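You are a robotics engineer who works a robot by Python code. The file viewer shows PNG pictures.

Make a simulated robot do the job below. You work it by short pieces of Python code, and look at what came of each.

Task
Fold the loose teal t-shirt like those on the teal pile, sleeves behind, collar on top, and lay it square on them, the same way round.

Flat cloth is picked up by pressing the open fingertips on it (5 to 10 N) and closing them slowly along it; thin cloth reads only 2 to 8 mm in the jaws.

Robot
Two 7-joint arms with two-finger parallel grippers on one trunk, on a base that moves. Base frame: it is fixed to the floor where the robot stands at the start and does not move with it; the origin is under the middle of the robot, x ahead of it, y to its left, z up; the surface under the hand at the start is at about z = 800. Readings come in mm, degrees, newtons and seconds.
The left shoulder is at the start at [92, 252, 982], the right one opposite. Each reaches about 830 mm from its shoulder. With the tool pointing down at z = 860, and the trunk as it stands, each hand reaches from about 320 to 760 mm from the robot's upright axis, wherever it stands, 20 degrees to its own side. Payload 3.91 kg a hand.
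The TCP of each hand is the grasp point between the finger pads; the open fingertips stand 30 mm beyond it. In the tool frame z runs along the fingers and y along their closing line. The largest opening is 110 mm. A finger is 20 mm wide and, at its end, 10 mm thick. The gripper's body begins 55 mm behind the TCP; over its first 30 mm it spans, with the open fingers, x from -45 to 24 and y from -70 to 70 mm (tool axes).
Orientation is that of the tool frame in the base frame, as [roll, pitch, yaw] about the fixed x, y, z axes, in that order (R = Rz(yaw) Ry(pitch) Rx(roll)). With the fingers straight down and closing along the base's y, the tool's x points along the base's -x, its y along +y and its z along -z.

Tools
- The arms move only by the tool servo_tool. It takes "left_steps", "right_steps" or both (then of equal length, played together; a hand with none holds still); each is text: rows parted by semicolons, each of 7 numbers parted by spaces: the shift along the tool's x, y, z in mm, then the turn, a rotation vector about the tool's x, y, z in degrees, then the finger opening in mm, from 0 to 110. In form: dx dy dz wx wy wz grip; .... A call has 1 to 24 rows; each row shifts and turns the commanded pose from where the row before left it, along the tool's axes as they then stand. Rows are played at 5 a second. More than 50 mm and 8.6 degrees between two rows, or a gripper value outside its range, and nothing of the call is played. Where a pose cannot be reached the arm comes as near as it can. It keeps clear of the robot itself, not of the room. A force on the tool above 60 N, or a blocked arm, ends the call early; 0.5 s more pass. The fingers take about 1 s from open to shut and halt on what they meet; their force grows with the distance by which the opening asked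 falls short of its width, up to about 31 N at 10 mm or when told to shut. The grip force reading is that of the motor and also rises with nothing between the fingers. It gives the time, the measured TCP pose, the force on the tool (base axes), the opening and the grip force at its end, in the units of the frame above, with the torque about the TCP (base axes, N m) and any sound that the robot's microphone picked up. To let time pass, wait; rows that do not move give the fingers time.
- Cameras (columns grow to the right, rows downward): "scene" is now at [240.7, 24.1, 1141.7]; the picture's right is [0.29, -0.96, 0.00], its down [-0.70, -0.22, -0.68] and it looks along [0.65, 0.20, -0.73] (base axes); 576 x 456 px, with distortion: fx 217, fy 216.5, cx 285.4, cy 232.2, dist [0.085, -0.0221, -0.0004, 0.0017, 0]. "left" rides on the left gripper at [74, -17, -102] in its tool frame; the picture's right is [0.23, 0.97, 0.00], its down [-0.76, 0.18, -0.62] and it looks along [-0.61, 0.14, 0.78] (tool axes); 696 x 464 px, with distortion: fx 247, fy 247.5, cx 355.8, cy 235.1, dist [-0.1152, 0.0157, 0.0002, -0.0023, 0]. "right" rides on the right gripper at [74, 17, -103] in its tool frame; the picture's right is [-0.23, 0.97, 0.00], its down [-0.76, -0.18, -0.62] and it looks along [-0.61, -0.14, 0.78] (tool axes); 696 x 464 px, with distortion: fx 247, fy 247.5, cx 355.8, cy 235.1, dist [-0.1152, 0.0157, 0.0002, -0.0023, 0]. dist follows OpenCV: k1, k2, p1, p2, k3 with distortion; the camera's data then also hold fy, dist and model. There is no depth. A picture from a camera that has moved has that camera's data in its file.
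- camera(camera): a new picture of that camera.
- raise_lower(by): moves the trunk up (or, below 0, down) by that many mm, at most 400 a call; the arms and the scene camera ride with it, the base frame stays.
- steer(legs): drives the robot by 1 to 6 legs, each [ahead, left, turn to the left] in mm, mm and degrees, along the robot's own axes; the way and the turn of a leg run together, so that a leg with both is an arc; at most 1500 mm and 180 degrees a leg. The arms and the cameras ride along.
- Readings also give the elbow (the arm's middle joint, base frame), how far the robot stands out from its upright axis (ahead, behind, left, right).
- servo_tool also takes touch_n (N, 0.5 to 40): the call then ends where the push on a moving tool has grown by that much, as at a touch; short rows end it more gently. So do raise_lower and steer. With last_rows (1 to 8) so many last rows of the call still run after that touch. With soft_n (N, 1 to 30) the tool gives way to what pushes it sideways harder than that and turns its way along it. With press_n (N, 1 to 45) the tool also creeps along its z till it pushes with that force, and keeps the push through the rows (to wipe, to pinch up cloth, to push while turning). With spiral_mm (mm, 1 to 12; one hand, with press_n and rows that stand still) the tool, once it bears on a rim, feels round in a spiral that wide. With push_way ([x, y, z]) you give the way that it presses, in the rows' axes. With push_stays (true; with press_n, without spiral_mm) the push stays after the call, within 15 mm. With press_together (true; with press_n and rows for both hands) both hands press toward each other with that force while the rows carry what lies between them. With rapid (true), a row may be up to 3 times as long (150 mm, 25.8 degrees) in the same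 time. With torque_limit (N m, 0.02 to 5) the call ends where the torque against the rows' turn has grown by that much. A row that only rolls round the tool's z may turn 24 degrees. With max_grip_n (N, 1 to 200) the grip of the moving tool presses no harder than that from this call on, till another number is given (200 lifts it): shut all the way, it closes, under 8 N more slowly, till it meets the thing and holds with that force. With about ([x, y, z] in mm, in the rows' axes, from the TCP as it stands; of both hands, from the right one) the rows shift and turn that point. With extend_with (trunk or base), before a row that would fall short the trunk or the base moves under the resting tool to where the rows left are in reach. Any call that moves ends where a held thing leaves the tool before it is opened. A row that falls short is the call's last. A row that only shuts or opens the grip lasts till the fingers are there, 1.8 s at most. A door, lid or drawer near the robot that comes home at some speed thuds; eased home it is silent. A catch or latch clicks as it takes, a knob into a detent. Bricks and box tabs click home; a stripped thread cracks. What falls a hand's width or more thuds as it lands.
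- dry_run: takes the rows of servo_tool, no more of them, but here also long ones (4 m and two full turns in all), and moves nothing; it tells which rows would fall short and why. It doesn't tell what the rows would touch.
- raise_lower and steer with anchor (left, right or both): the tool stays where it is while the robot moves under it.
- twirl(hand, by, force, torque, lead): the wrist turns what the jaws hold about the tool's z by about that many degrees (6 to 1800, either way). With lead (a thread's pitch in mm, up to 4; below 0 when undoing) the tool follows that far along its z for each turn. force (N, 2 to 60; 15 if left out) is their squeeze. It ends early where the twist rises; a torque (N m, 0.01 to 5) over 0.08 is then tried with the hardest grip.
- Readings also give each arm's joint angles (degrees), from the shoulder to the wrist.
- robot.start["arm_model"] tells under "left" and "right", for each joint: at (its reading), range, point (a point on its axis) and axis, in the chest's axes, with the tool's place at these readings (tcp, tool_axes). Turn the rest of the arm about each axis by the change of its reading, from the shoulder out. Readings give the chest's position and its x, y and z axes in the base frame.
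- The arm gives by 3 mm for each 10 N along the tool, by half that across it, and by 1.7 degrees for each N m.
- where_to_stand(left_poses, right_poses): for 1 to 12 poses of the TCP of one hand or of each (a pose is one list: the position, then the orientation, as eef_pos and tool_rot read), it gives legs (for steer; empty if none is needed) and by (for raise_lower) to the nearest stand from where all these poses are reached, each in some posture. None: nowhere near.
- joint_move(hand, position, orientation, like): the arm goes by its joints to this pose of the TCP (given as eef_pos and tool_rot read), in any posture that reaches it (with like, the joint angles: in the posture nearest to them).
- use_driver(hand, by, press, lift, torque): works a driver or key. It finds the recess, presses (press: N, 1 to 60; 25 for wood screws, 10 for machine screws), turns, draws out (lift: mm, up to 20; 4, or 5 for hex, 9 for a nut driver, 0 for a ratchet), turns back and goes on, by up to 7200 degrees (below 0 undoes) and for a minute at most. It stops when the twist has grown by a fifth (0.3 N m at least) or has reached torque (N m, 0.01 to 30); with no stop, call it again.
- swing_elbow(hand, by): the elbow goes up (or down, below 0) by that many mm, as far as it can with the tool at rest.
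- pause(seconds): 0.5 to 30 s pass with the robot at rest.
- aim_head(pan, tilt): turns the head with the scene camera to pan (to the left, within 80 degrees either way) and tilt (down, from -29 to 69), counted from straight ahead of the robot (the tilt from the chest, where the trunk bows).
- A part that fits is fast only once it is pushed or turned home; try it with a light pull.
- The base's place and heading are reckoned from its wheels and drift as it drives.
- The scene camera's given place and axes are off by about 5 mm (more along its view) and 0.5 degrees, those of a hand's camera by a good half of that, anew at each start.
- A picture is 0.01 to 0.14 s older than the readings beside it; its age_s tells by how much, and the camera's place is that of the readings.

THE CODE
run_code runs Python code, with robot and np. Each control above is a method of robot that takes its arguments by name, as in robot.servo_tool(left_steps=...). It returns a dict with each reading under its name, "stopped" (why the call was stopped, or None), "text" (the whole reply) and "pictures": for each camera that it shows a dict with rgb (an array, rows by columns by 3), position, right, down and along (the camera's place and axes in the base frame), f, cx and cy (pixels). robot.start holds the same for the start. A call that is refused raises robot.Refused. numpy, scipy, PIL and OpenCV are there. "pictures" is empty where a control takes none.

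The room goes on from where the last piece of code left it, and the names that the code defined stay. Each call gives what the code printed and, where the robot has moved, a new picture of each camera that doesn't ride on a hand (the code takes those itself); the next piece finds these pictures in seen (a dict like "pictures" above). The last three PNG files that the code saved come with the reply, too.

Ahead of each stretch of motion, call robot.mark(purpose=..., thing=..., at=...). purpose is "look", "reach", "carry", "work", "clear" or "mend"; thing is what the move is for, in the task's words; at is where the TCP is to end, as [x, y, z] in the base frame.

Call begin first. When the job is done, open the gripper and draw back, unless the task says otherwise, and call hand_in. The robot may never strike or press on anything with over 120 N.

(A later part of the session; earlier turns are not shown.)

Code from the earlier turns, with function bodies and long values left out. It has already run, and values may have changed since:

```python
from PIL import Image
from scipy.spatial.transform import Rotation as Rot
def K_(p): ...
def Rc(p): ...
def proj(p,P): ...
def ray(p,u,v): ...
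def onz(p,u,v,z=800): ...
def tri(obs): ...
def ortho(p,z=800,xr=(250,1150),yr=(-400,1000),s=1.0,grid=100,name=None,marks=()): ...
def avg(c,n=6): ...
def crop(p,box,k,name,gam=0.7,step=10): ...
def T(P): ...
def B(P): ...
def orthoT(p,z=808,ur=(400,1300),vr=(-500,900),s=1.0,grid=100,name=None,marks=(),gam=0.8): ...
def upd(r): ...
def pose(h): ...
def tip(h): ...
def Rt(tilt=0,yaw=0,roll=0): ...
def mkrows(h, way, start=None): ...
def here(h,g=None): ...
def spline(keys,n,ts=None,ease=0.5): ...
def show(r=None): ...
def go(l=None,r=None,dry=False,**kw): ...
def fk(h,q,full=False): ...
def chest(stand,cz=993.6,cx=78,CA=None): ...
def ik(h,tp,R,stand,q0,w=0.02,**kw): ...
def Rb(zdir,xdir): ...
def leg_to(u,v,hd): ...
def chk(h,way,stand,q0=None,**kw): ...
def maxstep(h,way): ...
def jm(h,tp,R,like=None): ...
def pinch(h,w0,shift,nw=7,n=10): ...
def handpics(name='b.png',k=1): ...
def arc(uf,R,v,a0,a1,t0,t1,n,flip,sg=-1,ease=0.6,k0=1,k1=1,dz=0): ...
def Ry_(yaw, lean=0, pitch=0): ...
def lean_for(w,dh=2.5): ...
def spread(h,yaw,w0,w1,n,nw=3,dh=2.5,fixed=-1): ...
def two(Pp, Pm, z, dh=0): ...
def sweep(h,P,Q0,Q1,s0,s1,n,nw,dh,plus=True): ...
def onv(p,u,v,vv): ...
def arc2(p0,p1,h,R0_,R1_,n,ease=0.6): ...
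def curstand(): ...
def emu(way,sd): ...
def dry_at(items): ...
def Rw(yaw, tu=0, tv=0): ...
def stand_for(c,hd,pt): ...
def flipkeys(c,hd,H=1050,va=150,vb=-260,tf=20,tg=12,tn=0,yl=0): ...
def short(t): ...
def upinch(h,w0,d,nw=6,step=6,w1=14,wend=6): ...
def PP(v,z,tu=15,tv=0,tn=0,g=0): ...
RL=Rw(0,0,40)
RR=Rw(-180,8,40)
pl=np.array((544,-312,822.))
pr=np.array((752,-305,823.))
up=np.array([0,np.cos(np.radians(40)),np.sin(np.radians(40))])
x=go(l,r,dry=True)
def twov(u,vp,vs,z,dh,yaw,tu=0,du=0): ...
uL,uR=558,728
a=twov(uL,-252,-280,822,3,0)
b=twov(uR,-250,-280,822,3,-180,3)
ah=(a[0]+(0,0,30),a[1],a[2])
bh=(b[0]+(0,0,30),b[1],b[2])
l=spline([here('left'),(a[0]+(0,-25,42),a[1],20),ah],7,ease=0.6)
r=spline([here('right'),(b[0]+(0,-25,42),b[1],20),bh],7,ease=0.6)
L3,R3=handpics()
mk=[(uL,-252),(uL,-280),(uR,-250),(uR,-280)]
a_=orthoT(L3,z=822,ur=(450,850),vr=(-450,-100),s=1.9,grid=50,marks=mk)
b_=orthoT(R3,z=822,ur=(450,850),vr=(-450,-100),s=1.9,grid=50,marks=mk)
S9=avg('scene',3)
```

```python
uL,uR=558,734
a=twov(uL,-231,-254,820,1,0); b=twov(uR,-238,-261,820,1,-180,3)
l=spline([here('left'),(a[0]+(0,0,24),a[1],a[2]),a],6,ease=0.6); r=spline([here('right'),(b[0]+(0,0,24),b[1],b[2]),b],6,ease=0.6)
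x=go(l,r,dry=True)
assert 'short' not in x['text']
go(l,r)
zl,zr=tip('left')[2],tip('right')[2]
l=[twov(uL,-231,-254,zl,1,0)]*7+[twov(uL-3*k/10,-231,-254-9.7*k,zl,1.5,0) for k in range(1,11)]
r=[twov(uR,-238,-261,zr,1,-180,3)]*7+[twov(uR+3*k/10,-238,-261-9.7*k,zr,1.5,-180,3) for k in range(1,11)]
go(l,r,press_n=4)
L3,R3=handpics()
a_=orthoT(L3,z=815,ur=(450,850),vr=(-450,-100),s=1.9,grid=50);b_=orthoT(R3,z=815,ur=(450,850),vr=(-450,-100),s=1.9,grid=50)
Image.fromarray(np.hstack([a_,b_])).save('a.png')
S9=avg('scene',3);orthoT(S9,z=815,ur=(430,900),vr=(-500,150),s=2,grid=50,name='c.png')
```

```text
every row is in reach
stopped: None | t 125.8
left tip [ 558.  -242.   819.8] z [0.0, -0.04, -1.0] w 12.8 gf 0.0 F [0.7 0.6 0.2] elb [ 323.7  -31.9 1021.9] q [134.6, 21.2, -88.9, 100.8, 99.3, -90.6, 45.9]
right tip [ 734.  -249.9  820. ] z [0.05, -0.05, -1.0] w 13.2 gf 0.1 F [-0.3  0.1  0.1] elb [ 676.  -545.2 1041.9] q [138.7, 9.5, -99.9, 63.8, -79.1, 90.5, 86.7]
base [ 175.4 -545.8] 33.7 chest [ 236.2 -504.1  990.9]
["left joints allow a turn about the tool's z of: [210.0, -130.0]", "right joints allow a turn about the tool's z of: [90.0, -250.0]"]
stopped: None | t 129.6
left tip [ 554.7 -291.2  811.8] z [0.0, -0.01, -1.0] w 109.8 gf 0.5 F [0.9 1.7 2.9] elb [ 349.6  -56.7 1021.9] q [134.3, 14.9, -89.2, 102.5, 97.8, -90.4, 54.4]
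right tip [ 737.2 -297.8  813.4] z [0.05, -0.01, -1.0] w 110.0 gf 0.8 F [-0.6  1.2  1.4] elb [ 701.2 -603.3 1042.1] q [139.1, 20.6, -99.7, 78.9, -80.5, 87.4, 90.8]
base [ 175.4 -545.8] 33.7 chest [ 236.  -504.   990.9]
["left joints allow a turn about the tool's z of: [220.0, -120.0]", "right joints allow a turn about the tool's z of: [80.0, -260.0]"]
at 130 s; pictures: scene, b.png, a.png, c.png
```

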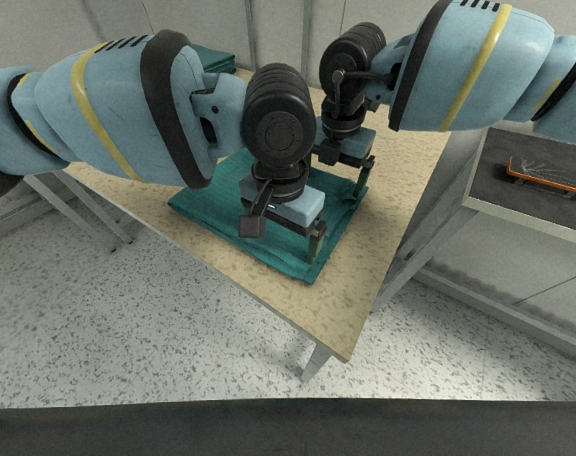

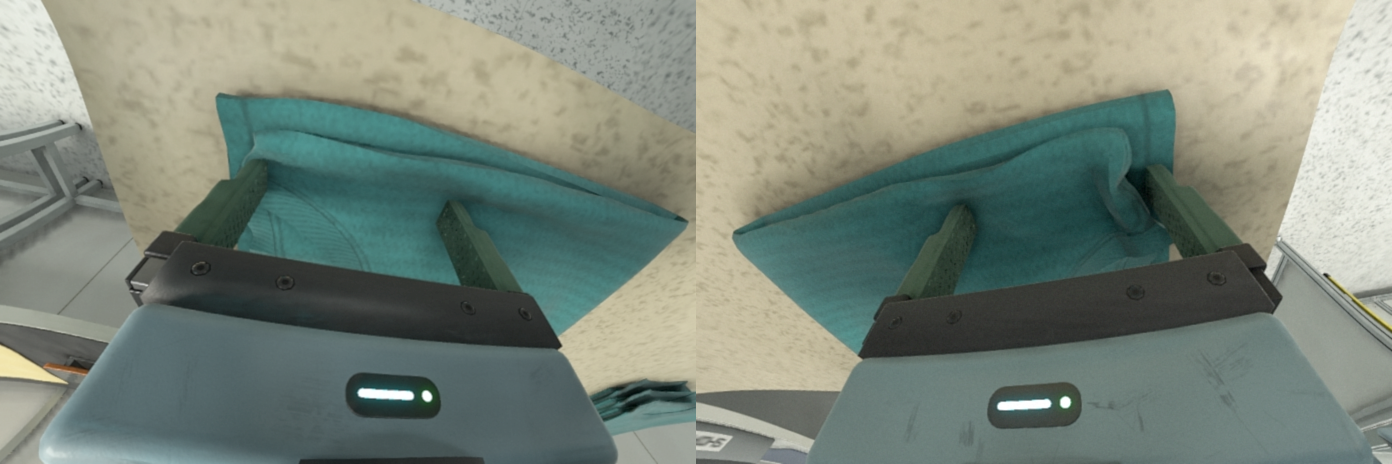

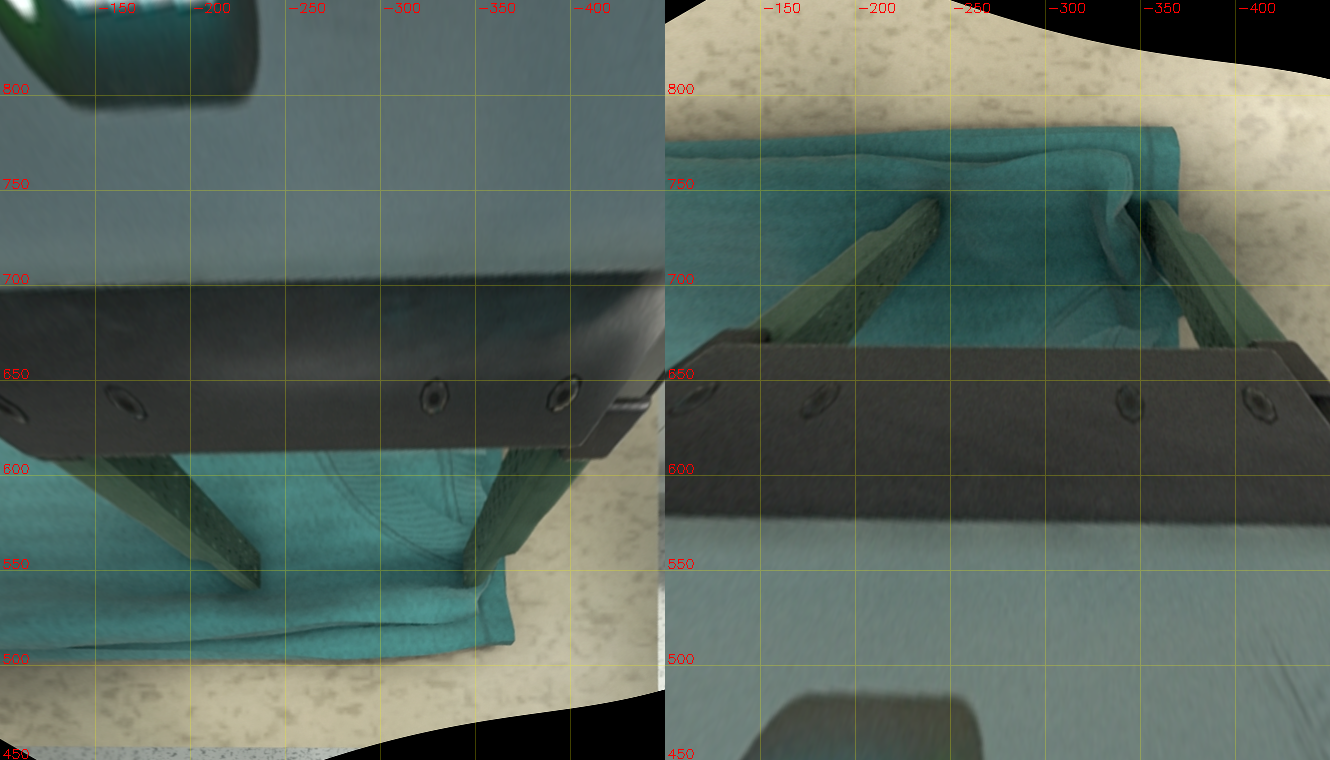

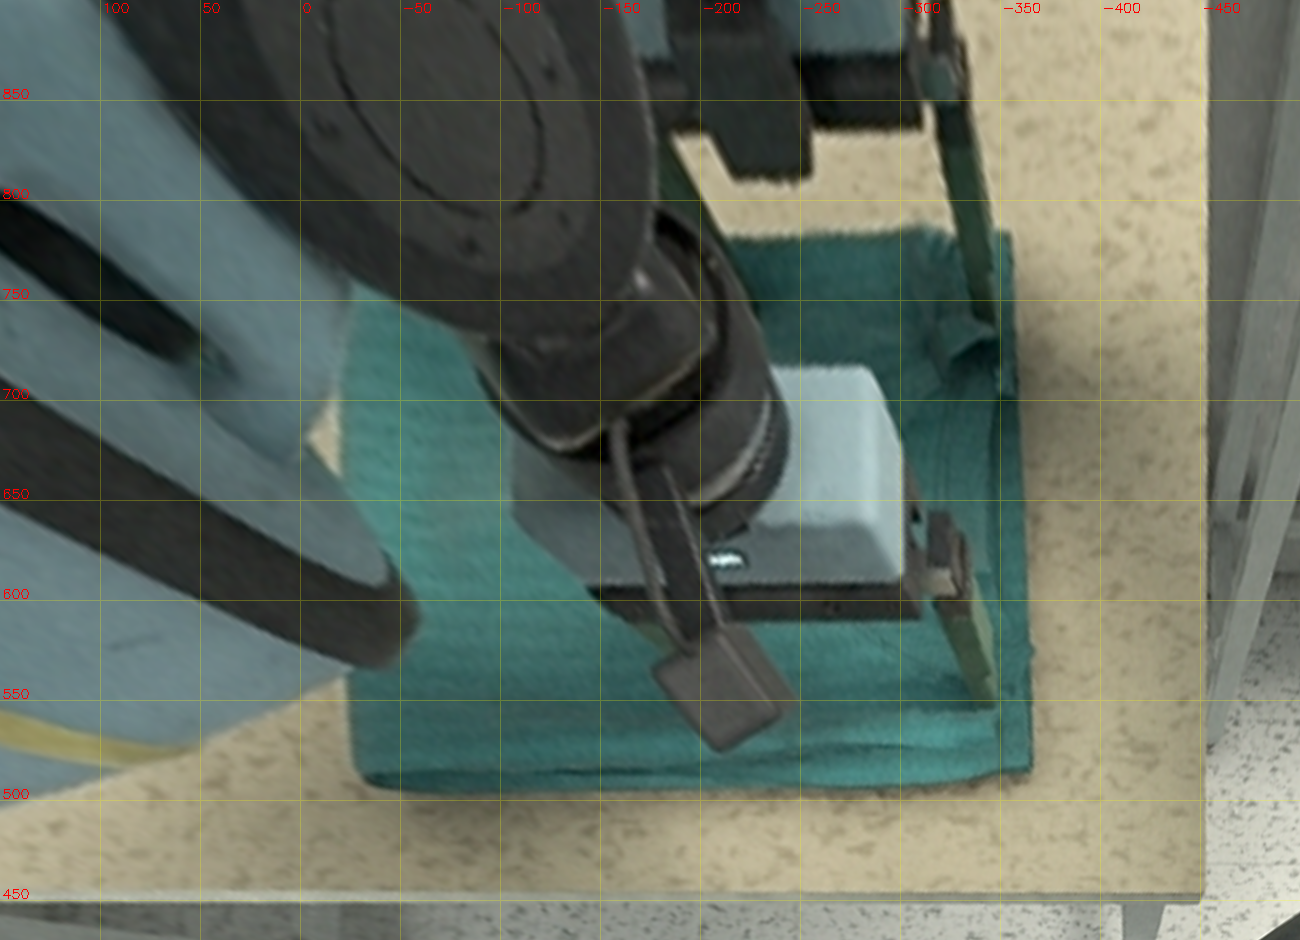

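```python
tl,tr=tip('left'),tip('right')
robot.mark(purpose='reach',thing='collar end of the folded t-shirt',at=B((545,-335,895)).tolist())
l=spline([here('left',110),(tl+(0,-4,24),Rw(0),110),((545,-335,868),Rw(0),64)],7,ts=[0,.4,1],ease=0.5); r=spline([here('right',110),(tr+(0,-4,24),Rw(-180,3),110),((750,-335,868),Rw(-180,3),64)],7,ts=[0,.4,1],ease=0.5)
go(l,r)
L3=avg('left',4);R3=avg('right',4)
a_=orthoT(L3,z=813,ur=(480,820),vr=(-420,-200),s=3,grid=20);b_=orthoT(R3,z=813,ur=(480,820),vr=(-420,-200),s=3,grid=20)
Image.fromarray(np.hstack([a_,b_])).save('a.png')
crop(R3,(100,60,480,280),3,'b.png',step=50)
crop(L3,(240,60,680,280),3,'c.png',step=50)
```

```text
stopped: None | t 131.7
left tip [ 544.9 -335.5  867.5] z [-0.0, -0.0, -1.0] w 64.5 gf 0.0 F [ 0.3  0.4 -0.1] elb [ 365.9  -85.6 1057. ] q [139.5, 9.3, -85.0, 101.7, 103.9, -94.1, 59.5]
right tip [ 750.3 -334.4  868.3] z [0.06, -0.01, -1.0] w 64.5 gf 0.0 F [-0.   0.6 -0.3] elb [ 704.7 -640.  1069. ] q [143.7, 26.3, -97.4, 82.5, -78.2, 92.4, 89.0]
base [ 175.4 -545.8] 33.7 chest [ 235.8 -504.2  993.4]
["left joints allow a turn about the tool's z of: [230.0, -120.0]", "right joints allow a turn about the tool's z of: [80.0, -260.0]"]
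at 132 s; pictures: scene, a.png, b.png, c.png
```

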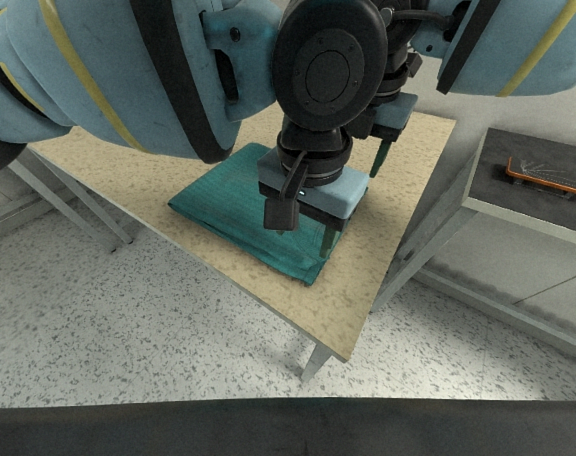

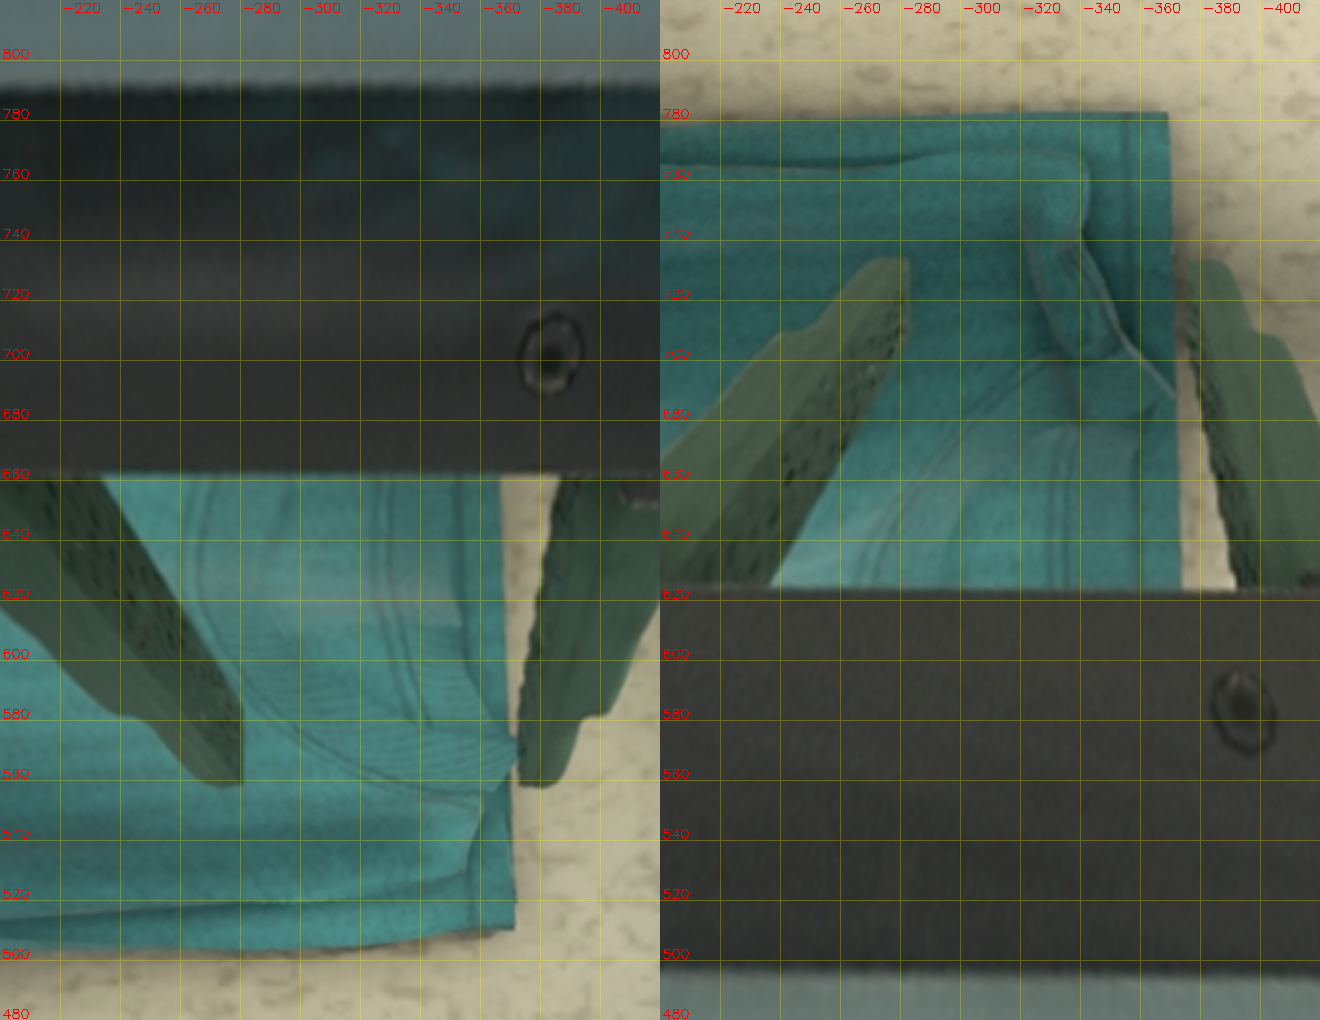

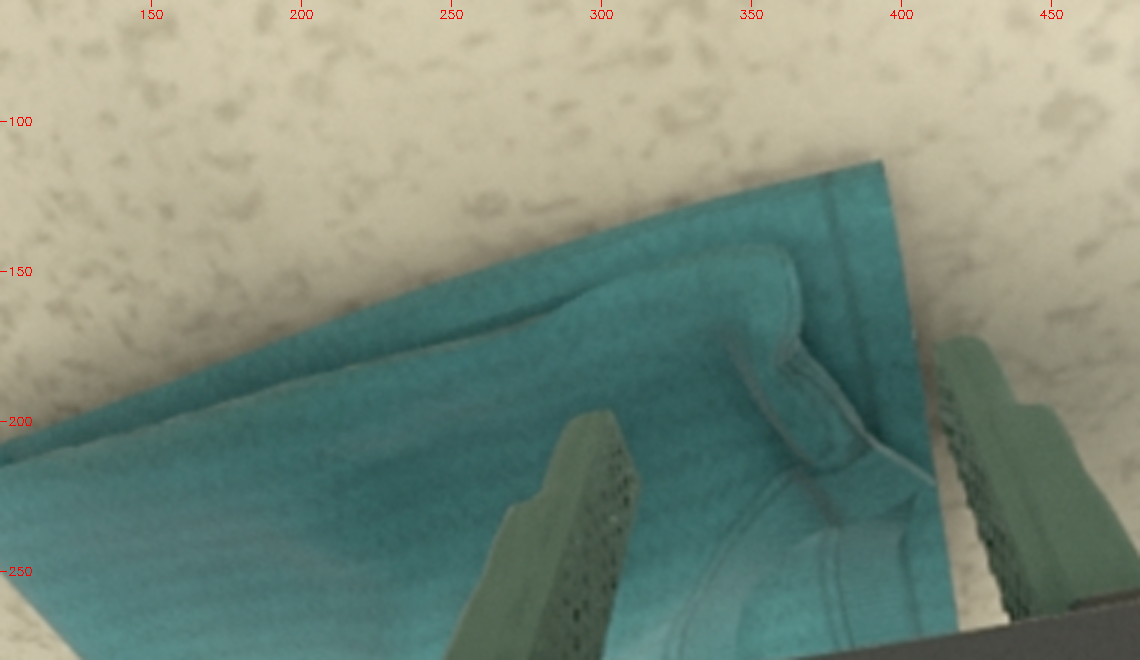

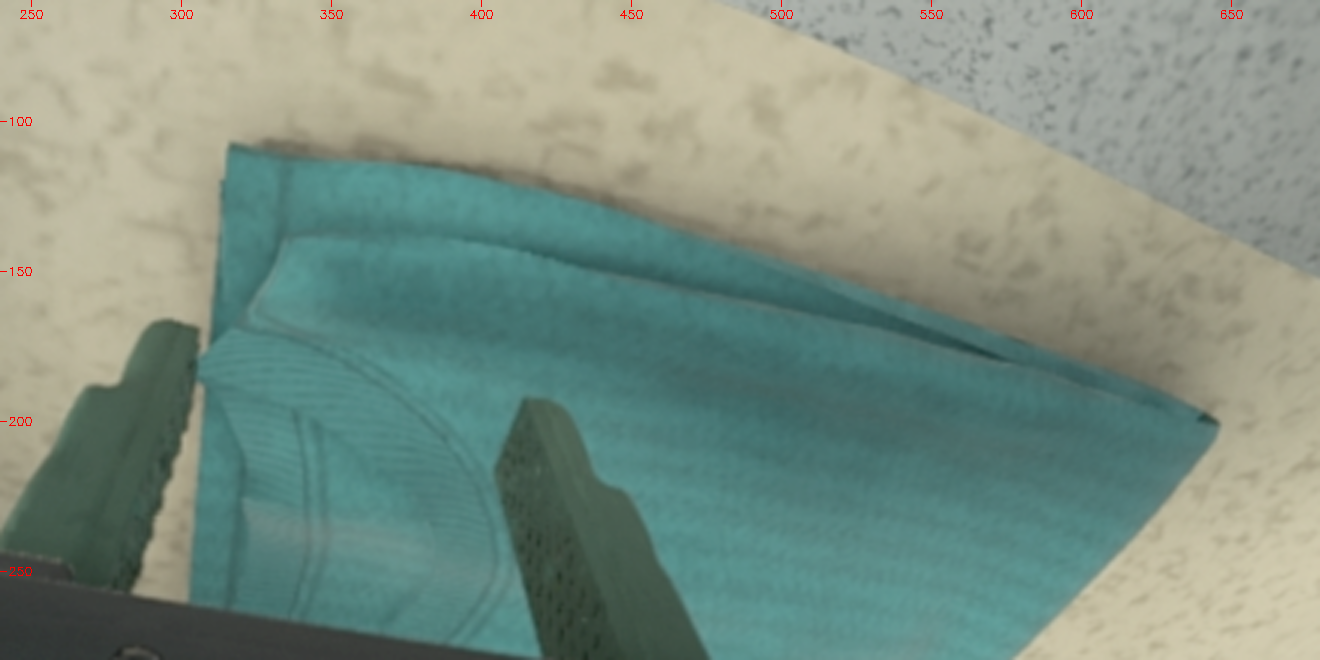

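```python
def pair(c,yaw,lean,sep=205,off=12,g=0):
    # c: middle between the finger tips; yaw 0 = as the packet lies now (runs toward +v), -90 = as on the pile
    Rz=Rot.from_euler('z',yaw,degrees=True).as_matrix(); c=np.array(c,float)
    Rl=Rz@Rw(0,0,lean); Rr=Rz@Rw(-180,0,lean)
    al=np.radians(min(max(lean,0),90))
    return ((c+Rz@np.array([-sep/2,-off/2,0]),Rl,g),(c+Rz@np.array([sep/2,off/2,0]),Rr,g))
cs=curstand()
lift=[pair((648,-282,812),0,0),pair((650,-262,880),-3,5),pair((660,-230,970),-15,15),pair((690,-200,1060),-38,35),pair((720,-180,1130),-56,55),pair((725,-178,1160),-56,60)]
it=[(cs,*k) for k in lift]
for su in (310,325):
    s3=(su,495,0)
    lay=[pair((1100,495,1165),-90,70),pair((1183,495,1150),-90,80),pair((1140,495,1100),-90,70),pair((1080,495,1050),-90,55),pair((1005,495,985),-90,38),pair((950,495,920),-90,18),pair((922,495,872),-90,0),pair((895,495,870),-90,0,g=55),pair((880,495,950),-90,0,g=55)]
    print(su,short(dry_at(it+[(s3,*k) for k in lay])))
q=chk('left',[k[0] for k in lift],cs); chk('left',[k[0] for k in lay],s3,q)
q=chk('right',[k[1] for k in lift],cs); chk('right',[k[1] for k in lay],s3,q)
```

```text
310 every row is in reach
325 every row is in reach
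   l [ 546. -288.  812.] err 0.0 [134.  16. -90. 106.  98. -90.  56.] [ 349.  -50. 1026.]
   l [ 547. -263.  880.] err 0.0 [142.  16. -86. 102. 102. -98.  50.] [ 341.  -54. 1067.]
   l [ 559. -209.  970.] err 0.0 [ 151.   17.  -84.   95.  101. -108.   30.] [ 322.  -61. 1117.]
   l [ 606. -142. 1060.] err 0.0 [ 159.   20.  -87.   91.   86. -103.   -4.] [ 291.  -61. 1157.]
   l [ 658.  -98. 1130.] err 0.0 [161.  26. -87.  92.  71. -85. -23.] [ 262.  -41. 1157.]
   l [ 663.  -96. 1160.] err 0.0 [162.  26. -87.  91.  68. -83. -24.] [ 260.  -46. 1165.]
   l [1094.  598. 1165.] err 0.0 [156.  18. -91.  71.  56. -66. -29.] [ 702.  824. 1142.]
   l [1177.  598. 1150.] err 0.0 [150.  11. -94.  54.  44. -49. -27.] [ 726.  782. 1109.]
   l [1134.  598. 1100.] err 0.0 [150.  17. -95.  68.  51. -60. -26.] [ 720.  816. 1109.]
   l [1074.  598. 1050.] err 0.0 [151.  21. -93.  78.  64. -71. -28.] [ 713.  839. 1112.]
   l [999. 598. 985.] err 0.0 [150.  25. -92.  88.  77. -81. -25.] [ 709.  859. 1104.]
   l [944. 598. 920.] err 0.0 [145.  25. -91.  88.  91. -89. -27.] [ 718.  858. 1082.]
   l [916. 598. 872.] err 0.0 [140.  22. -91.  80. 101. -96. -32.] [ 731.  842. 1054.]
   l [889. 598. 870.] err 0.0 [140.  24. -91.  87. 102. -95. -27.] [ 726.  857. 1055.]
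   l [874. 598. 950.] err 0.0 [ 147.   23.  -87.   84.  108. -103.  -26.] [ 716.  851. 1094.]
   r [ 750. -276.  812.] err 0.0 [137.  17. -98.  70. -79.  88.  86.] [ 700. -580. 1035.]
   r [ 753. -261.  880.] err 0.0 [142.  16. -95.  67. -76.  90.  88.] [ 693. -582. 1064.]
   r [ 761. -251.  970.] err 0.0 [149.  18. -91.  67. -75.  89.  99.] [ 687. -598. 1103.]
   r [ 774. -258. 1060.] err 0.0 [157.  25. -90.  80. -87.  80. 129.] [ 684. -649. 1138.]
   r [ 782. -262. 1130.] err 0.0 [ 163.   25.  -92.   89. -107.   80.  156.] [ 667. -656. 1168.]
   r [ 787. -260. 1160.] err 0.0 [ 165.   25.  -92.   88. -110.   79.  155.] [ 662. -658. 1175.]
   r [1106.  392. 1165.] err 0.0 [ 158.   17.  -96.   68. -121.   62.  150.] [ 700.  175. 1150.]
   r [1189.  392. 1150.] err 0.0 [ 151.    9.  -99.   48. -131.   45.  152.] [ 725.  223. 1113.]
   r [1146.  392. 1100.] err 0.0 [ 152.   15.  -99.   64. -126.   56.  154.] [ 719.  184. 1118.]
   r [1086.  392. 1050.] err 0.0 [ 153.   20.  -98.   75. -113.   67.  152.] [ 710.  160. 1122.]
   r [1011.  392.  985.] err 0.0 [ 153.   23.  -97.   85. -100.   78.  154.] [ 706.  138. 1116.]
   r [956. 392. 920.] err 0.0 [148.  23. -96.  85. -87.  86. 151.] [ 716.  139. 1094.]
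   r [928. 392. 872.] err 0.0 [142.  20. -95.  76. -76.  94. 146.] [ 731.  156. 1065.]
   r [901. 392. 870.] err 0.0 [143.  23. -95.  84. -76.  93. 151.] [ 725.  140. 1067.]
   r [886. 392. 950.] err 0.0 [150.  22. -91.  81. -70. 100. 151.] [ 714.  145. 1105.]
at 132 s; pictures: scene
```

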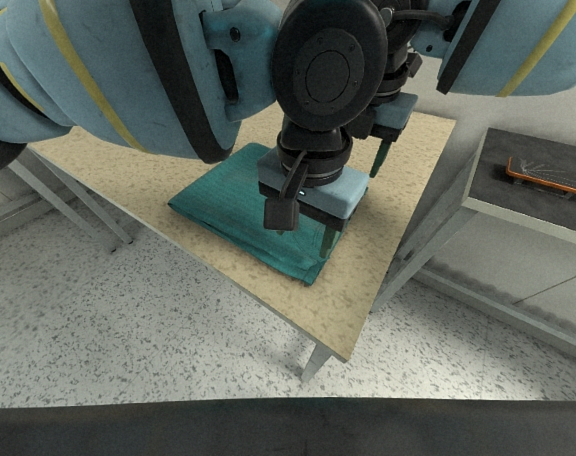

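```python
RLg=Rw(0,0,1);RRg=Rw(-180,0,2)
robot.mark(purpose='reach',thing='collar end of the folded t-shirt',at=B((545,-293,840)).tolist())
l=spline([here('left',64),((545,-318,845),RLg,55),((545,-317,819),RLg,54)],6); r=spline([here('right',64),((750,-307,845),RRg,53),((750,-305,819),RRg,52)],6)
go(l,r)
go(upinch('left',54,(0,1,0),9,step=5,w1=20,wend=10),upinch('right',52,(0,1,0),9,step=32/7,w1=20,wend=10),press_n=8)
r_=upd(robot.servo_tool(left_steps='0 0 0 0 0 0 0',right_steps='0 0 0 0 0 0 0')); show(r_)
L3,R3=handpics()
crop(L3,(230,70,500,270),4,'a.png',step=50);crop(R3,(230,70,500,270),4,'c.png',step=50)
```

```text
stopped: None | t 133.5
left tip [ 545.  -316.5  818.5] z [-0.0, 0.01, -1.0] w 52.5 gf 0.1 F [0.5 0.6 0.3] elb [ 361.8  -71.9 1030.2] q [135.0, 11.7, -88.8, 104.1, 98.2, -91.6, 58.7]
right tip [ 749.6 -305.4  818.7] z [0.0, 0.03, -1.0] w 51.5 gf 0.1 F [-0.1  0.   0.5] elb [ 707.  -618.8 1037.9] q [137.7, 23.3, -97.5, 77.9, -79.4, 87.1, 87.5]
base [ 175.4 -545.8] 33.7 chest [ 235.6 -504.3  993.3]
["left joints allow a turn about the tool's z of: [230.0, -130.0]", "right joints allow a turn about the tool's z of: [100.0, -260.0]"]
stopped: None | t 137.0
left tip [ 545.1 -297.4  810.6] z [0.0, 0.02, -1.0] w 22.0 gf 4.1 F [ 0.8 -1.6  8.2] elb [ 351.7  -60.4 1023. ] q [133.9, 14.3, -89.3, 104.6, 96.8, -91.4, 56.5]
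right tip [ 749.5 -286.1  813.4] z [0.0, 0.03, -1.0] w 22.2 gf 4.5 F [-0.3 -2.7  9. ] elb [ 700.8 -598.  1032.9] q [136.6, 19.6, -97.4, 72.9, -79.8, 87.0, 86.7]
base [ 175.4 -545.8] 33.7 chest [ 234.9 -505.3  993.6]
["left joints allow a turn about the tool's z of: [220.0, -130.0]", "right joints allow a turn about the tool's z of: [90.0, -250.0]"]
stopped: None | t 142.2
left tip [ 545.7 -296.2  810.7] z [0.0, 0.02, -1.0] w 7.0 gf 9.5 F [ 1.7 -0.5  7.3] elb [ 351.9  -59.5 1022.9] q [133.8, 14.4, -89.3, 104.5, 96.7, -91.4, 56.2]
right tip [ 749.4 -284.5  814.6] z [-0.01, 0.03, -1.0] w 11.0 gf 28.2 F [-0.4 -1.1 11. ] elb [ 700.5 -595.9 1032.8] q [136.6, 19.3, -97.2, 72.2, -79.5, 87.2, 85.9]
base [ 175.4 -545.8] 33.7 chest [ 234.9 -505.3  993.6]
["left joints allow a turn about the tool's z of: [220.0, -130.0]", "right joints allow a turn about the tool's z of: [90.0, -250.0]"]
at 142 s; pictures: scene, b.png, a.png, c.png
```

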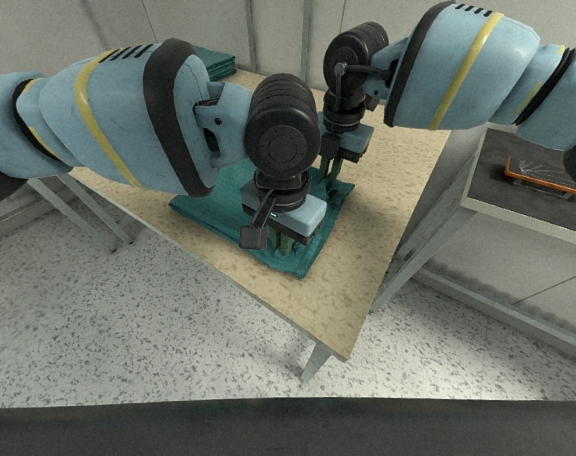

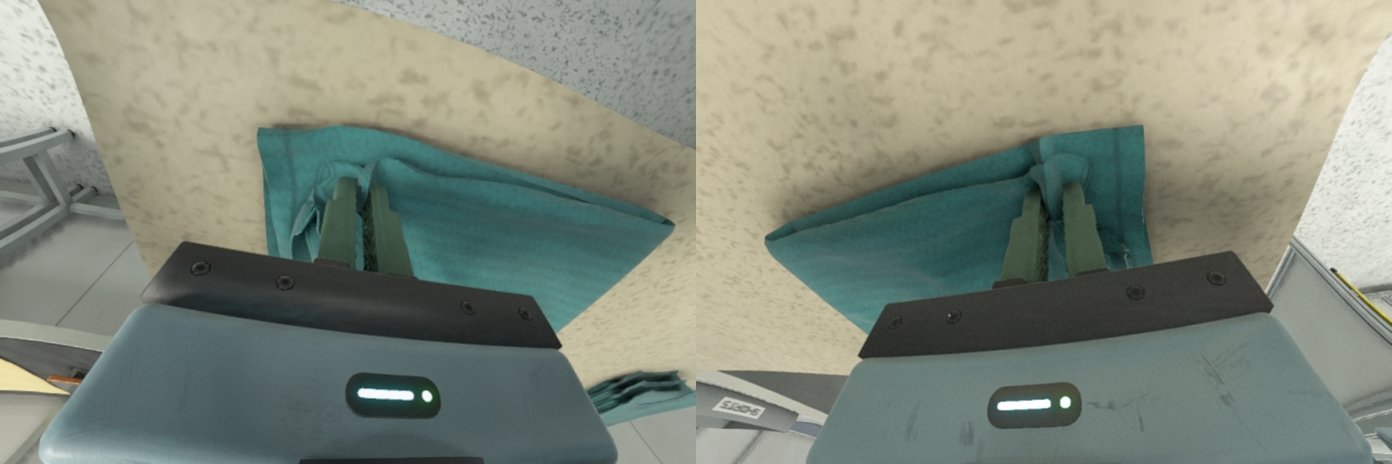

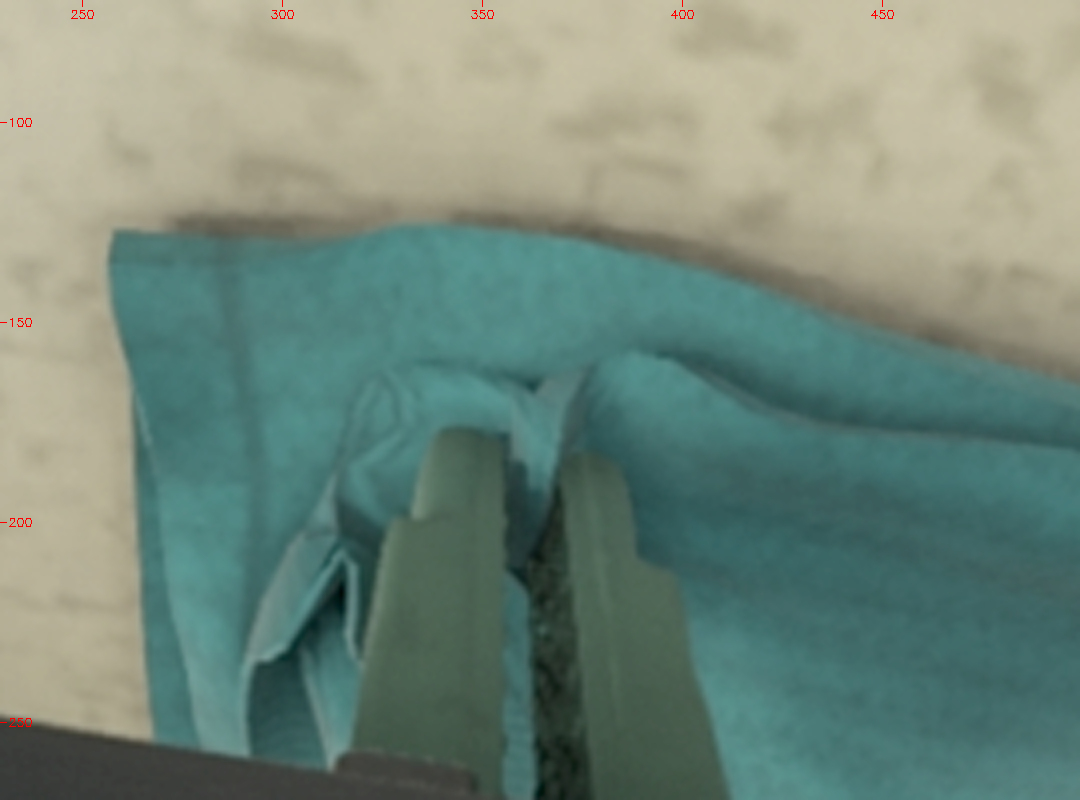

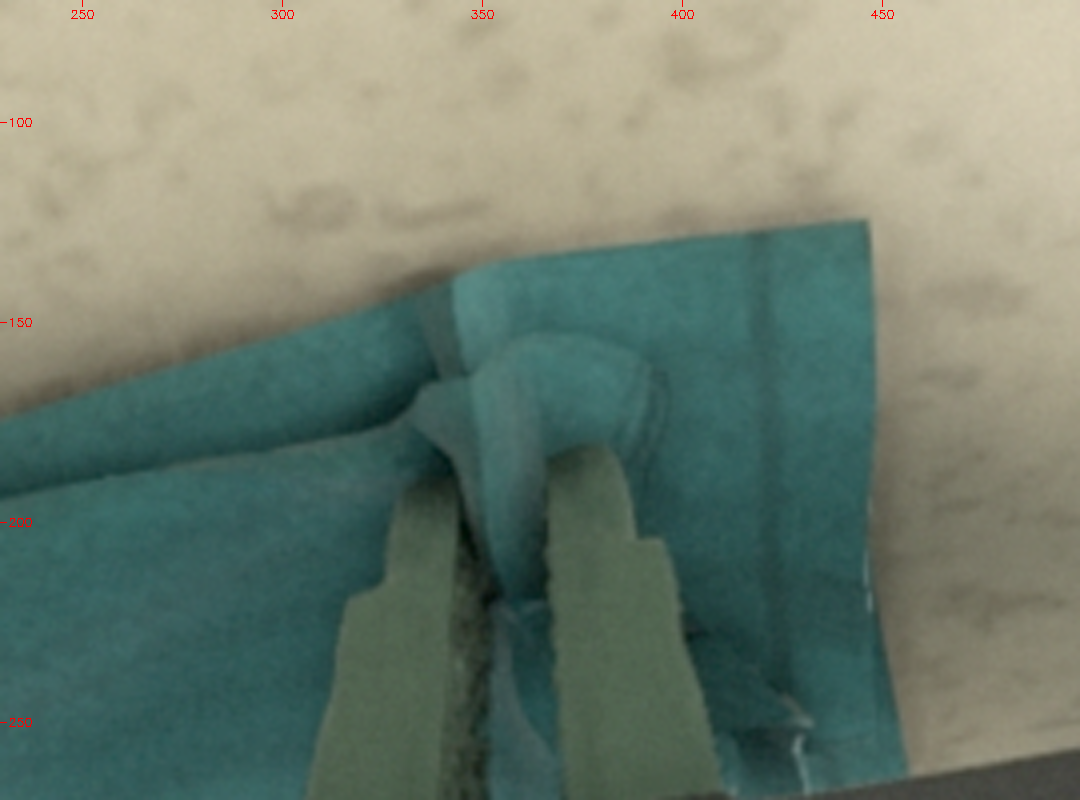

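```python
L3=avg('left',4);R3=avg('right',4)
a_=orthoT(L3,z=808,ur=(480,820),vr=(-420,-200),s=3,grid=20);b_=orthoT(R3,z=808,ur=(480,820),vr=(-420,-200),s=3,grid=20)
Image.fromarray(np.hstack([a_,b_])).save('a.png')
S9=avg('scene',6);crop(S9,(150,140,390,300),5,'b.png',step=50)
```

```text
at 142 s; pictures: a.png, b.png
```

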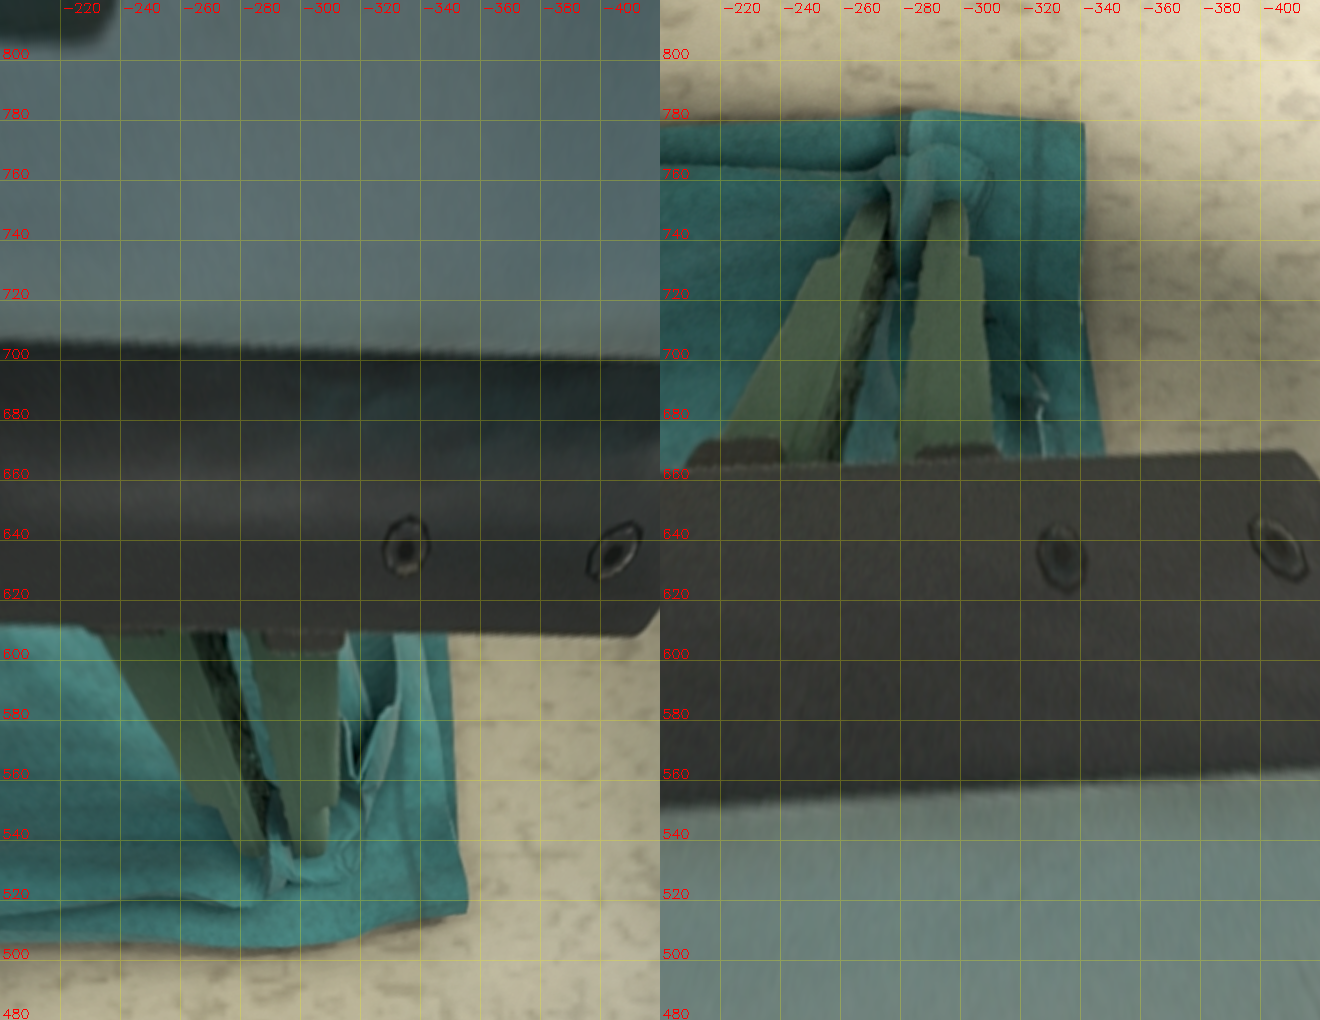

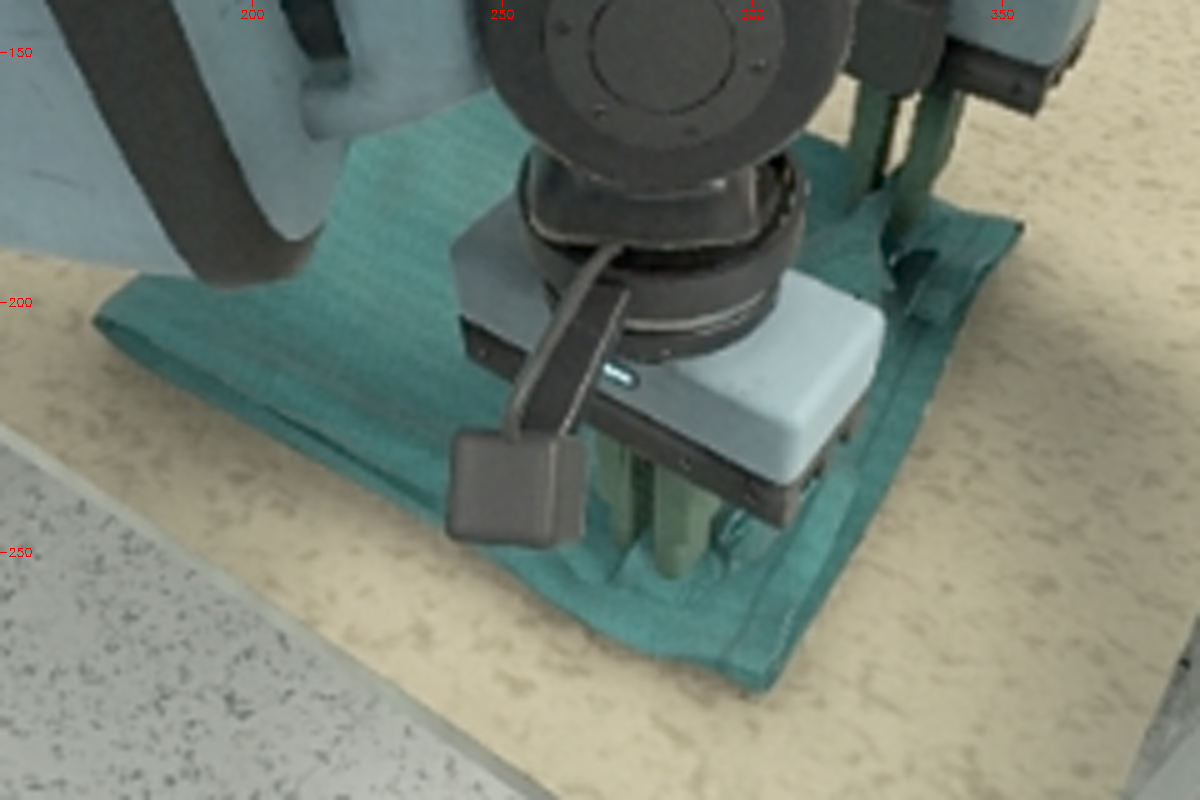

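```python
tl,tr=tip('left'),tip('right')
robot.mark(purpose='carry',thing='folded teal t-shirt',at=B(tl+(0,6,75)).tolist())
go(spline([here('left',0),(tl+(0,6,45),pose('left')[1],0)],6,ease=.8),spline([here('right',0),(tr+(0,6,45),pose('right')[1],0)],6,ease=.8))
L3,R3=handpics()
crop(L3,(200,50,560,290),3,'a.png',step=50);crop(R3,(160,50,520,290),3,'c.png',step=50)
S9=avg('scene',6);crop(S9,(150,120,390,300),5,'b.png',step=50)
```

```text
stopped: None | t 143.9
left tip [ 545.4 -288.8  852.4] z [0.0, 0.02, -1.0] w 4.0 gf 30.7 F [ 1.1  0.8 -0.1] elb [ 346.1  -58.6 1041.9] q [137.0, 15.0, -85.7, 103.1, 100.7, -95.3, 54.8]
right tip [ 749.5 -278.2  854. ] z [-0.01, 0.03, -1.0] w 9.5 gf 24.0 F [-0.8  0.1 -0.9] elb [ 694.6 -587.8 1051. ] q [139.6, 17.5, -95.4, 68.9, -77.5, 91.2, 84.7]
base [ 175.4 -545.8] 33.7 chest [ 235.5 -504.3  993.6]
["left joints allow a turn about the tool's z of: [220.0, -120.0]", "right joints allow a turn about the tool's z of: [90.0, -250.0]"]
at 145 s; pictures: scene, a.png, c.png, b.png
```

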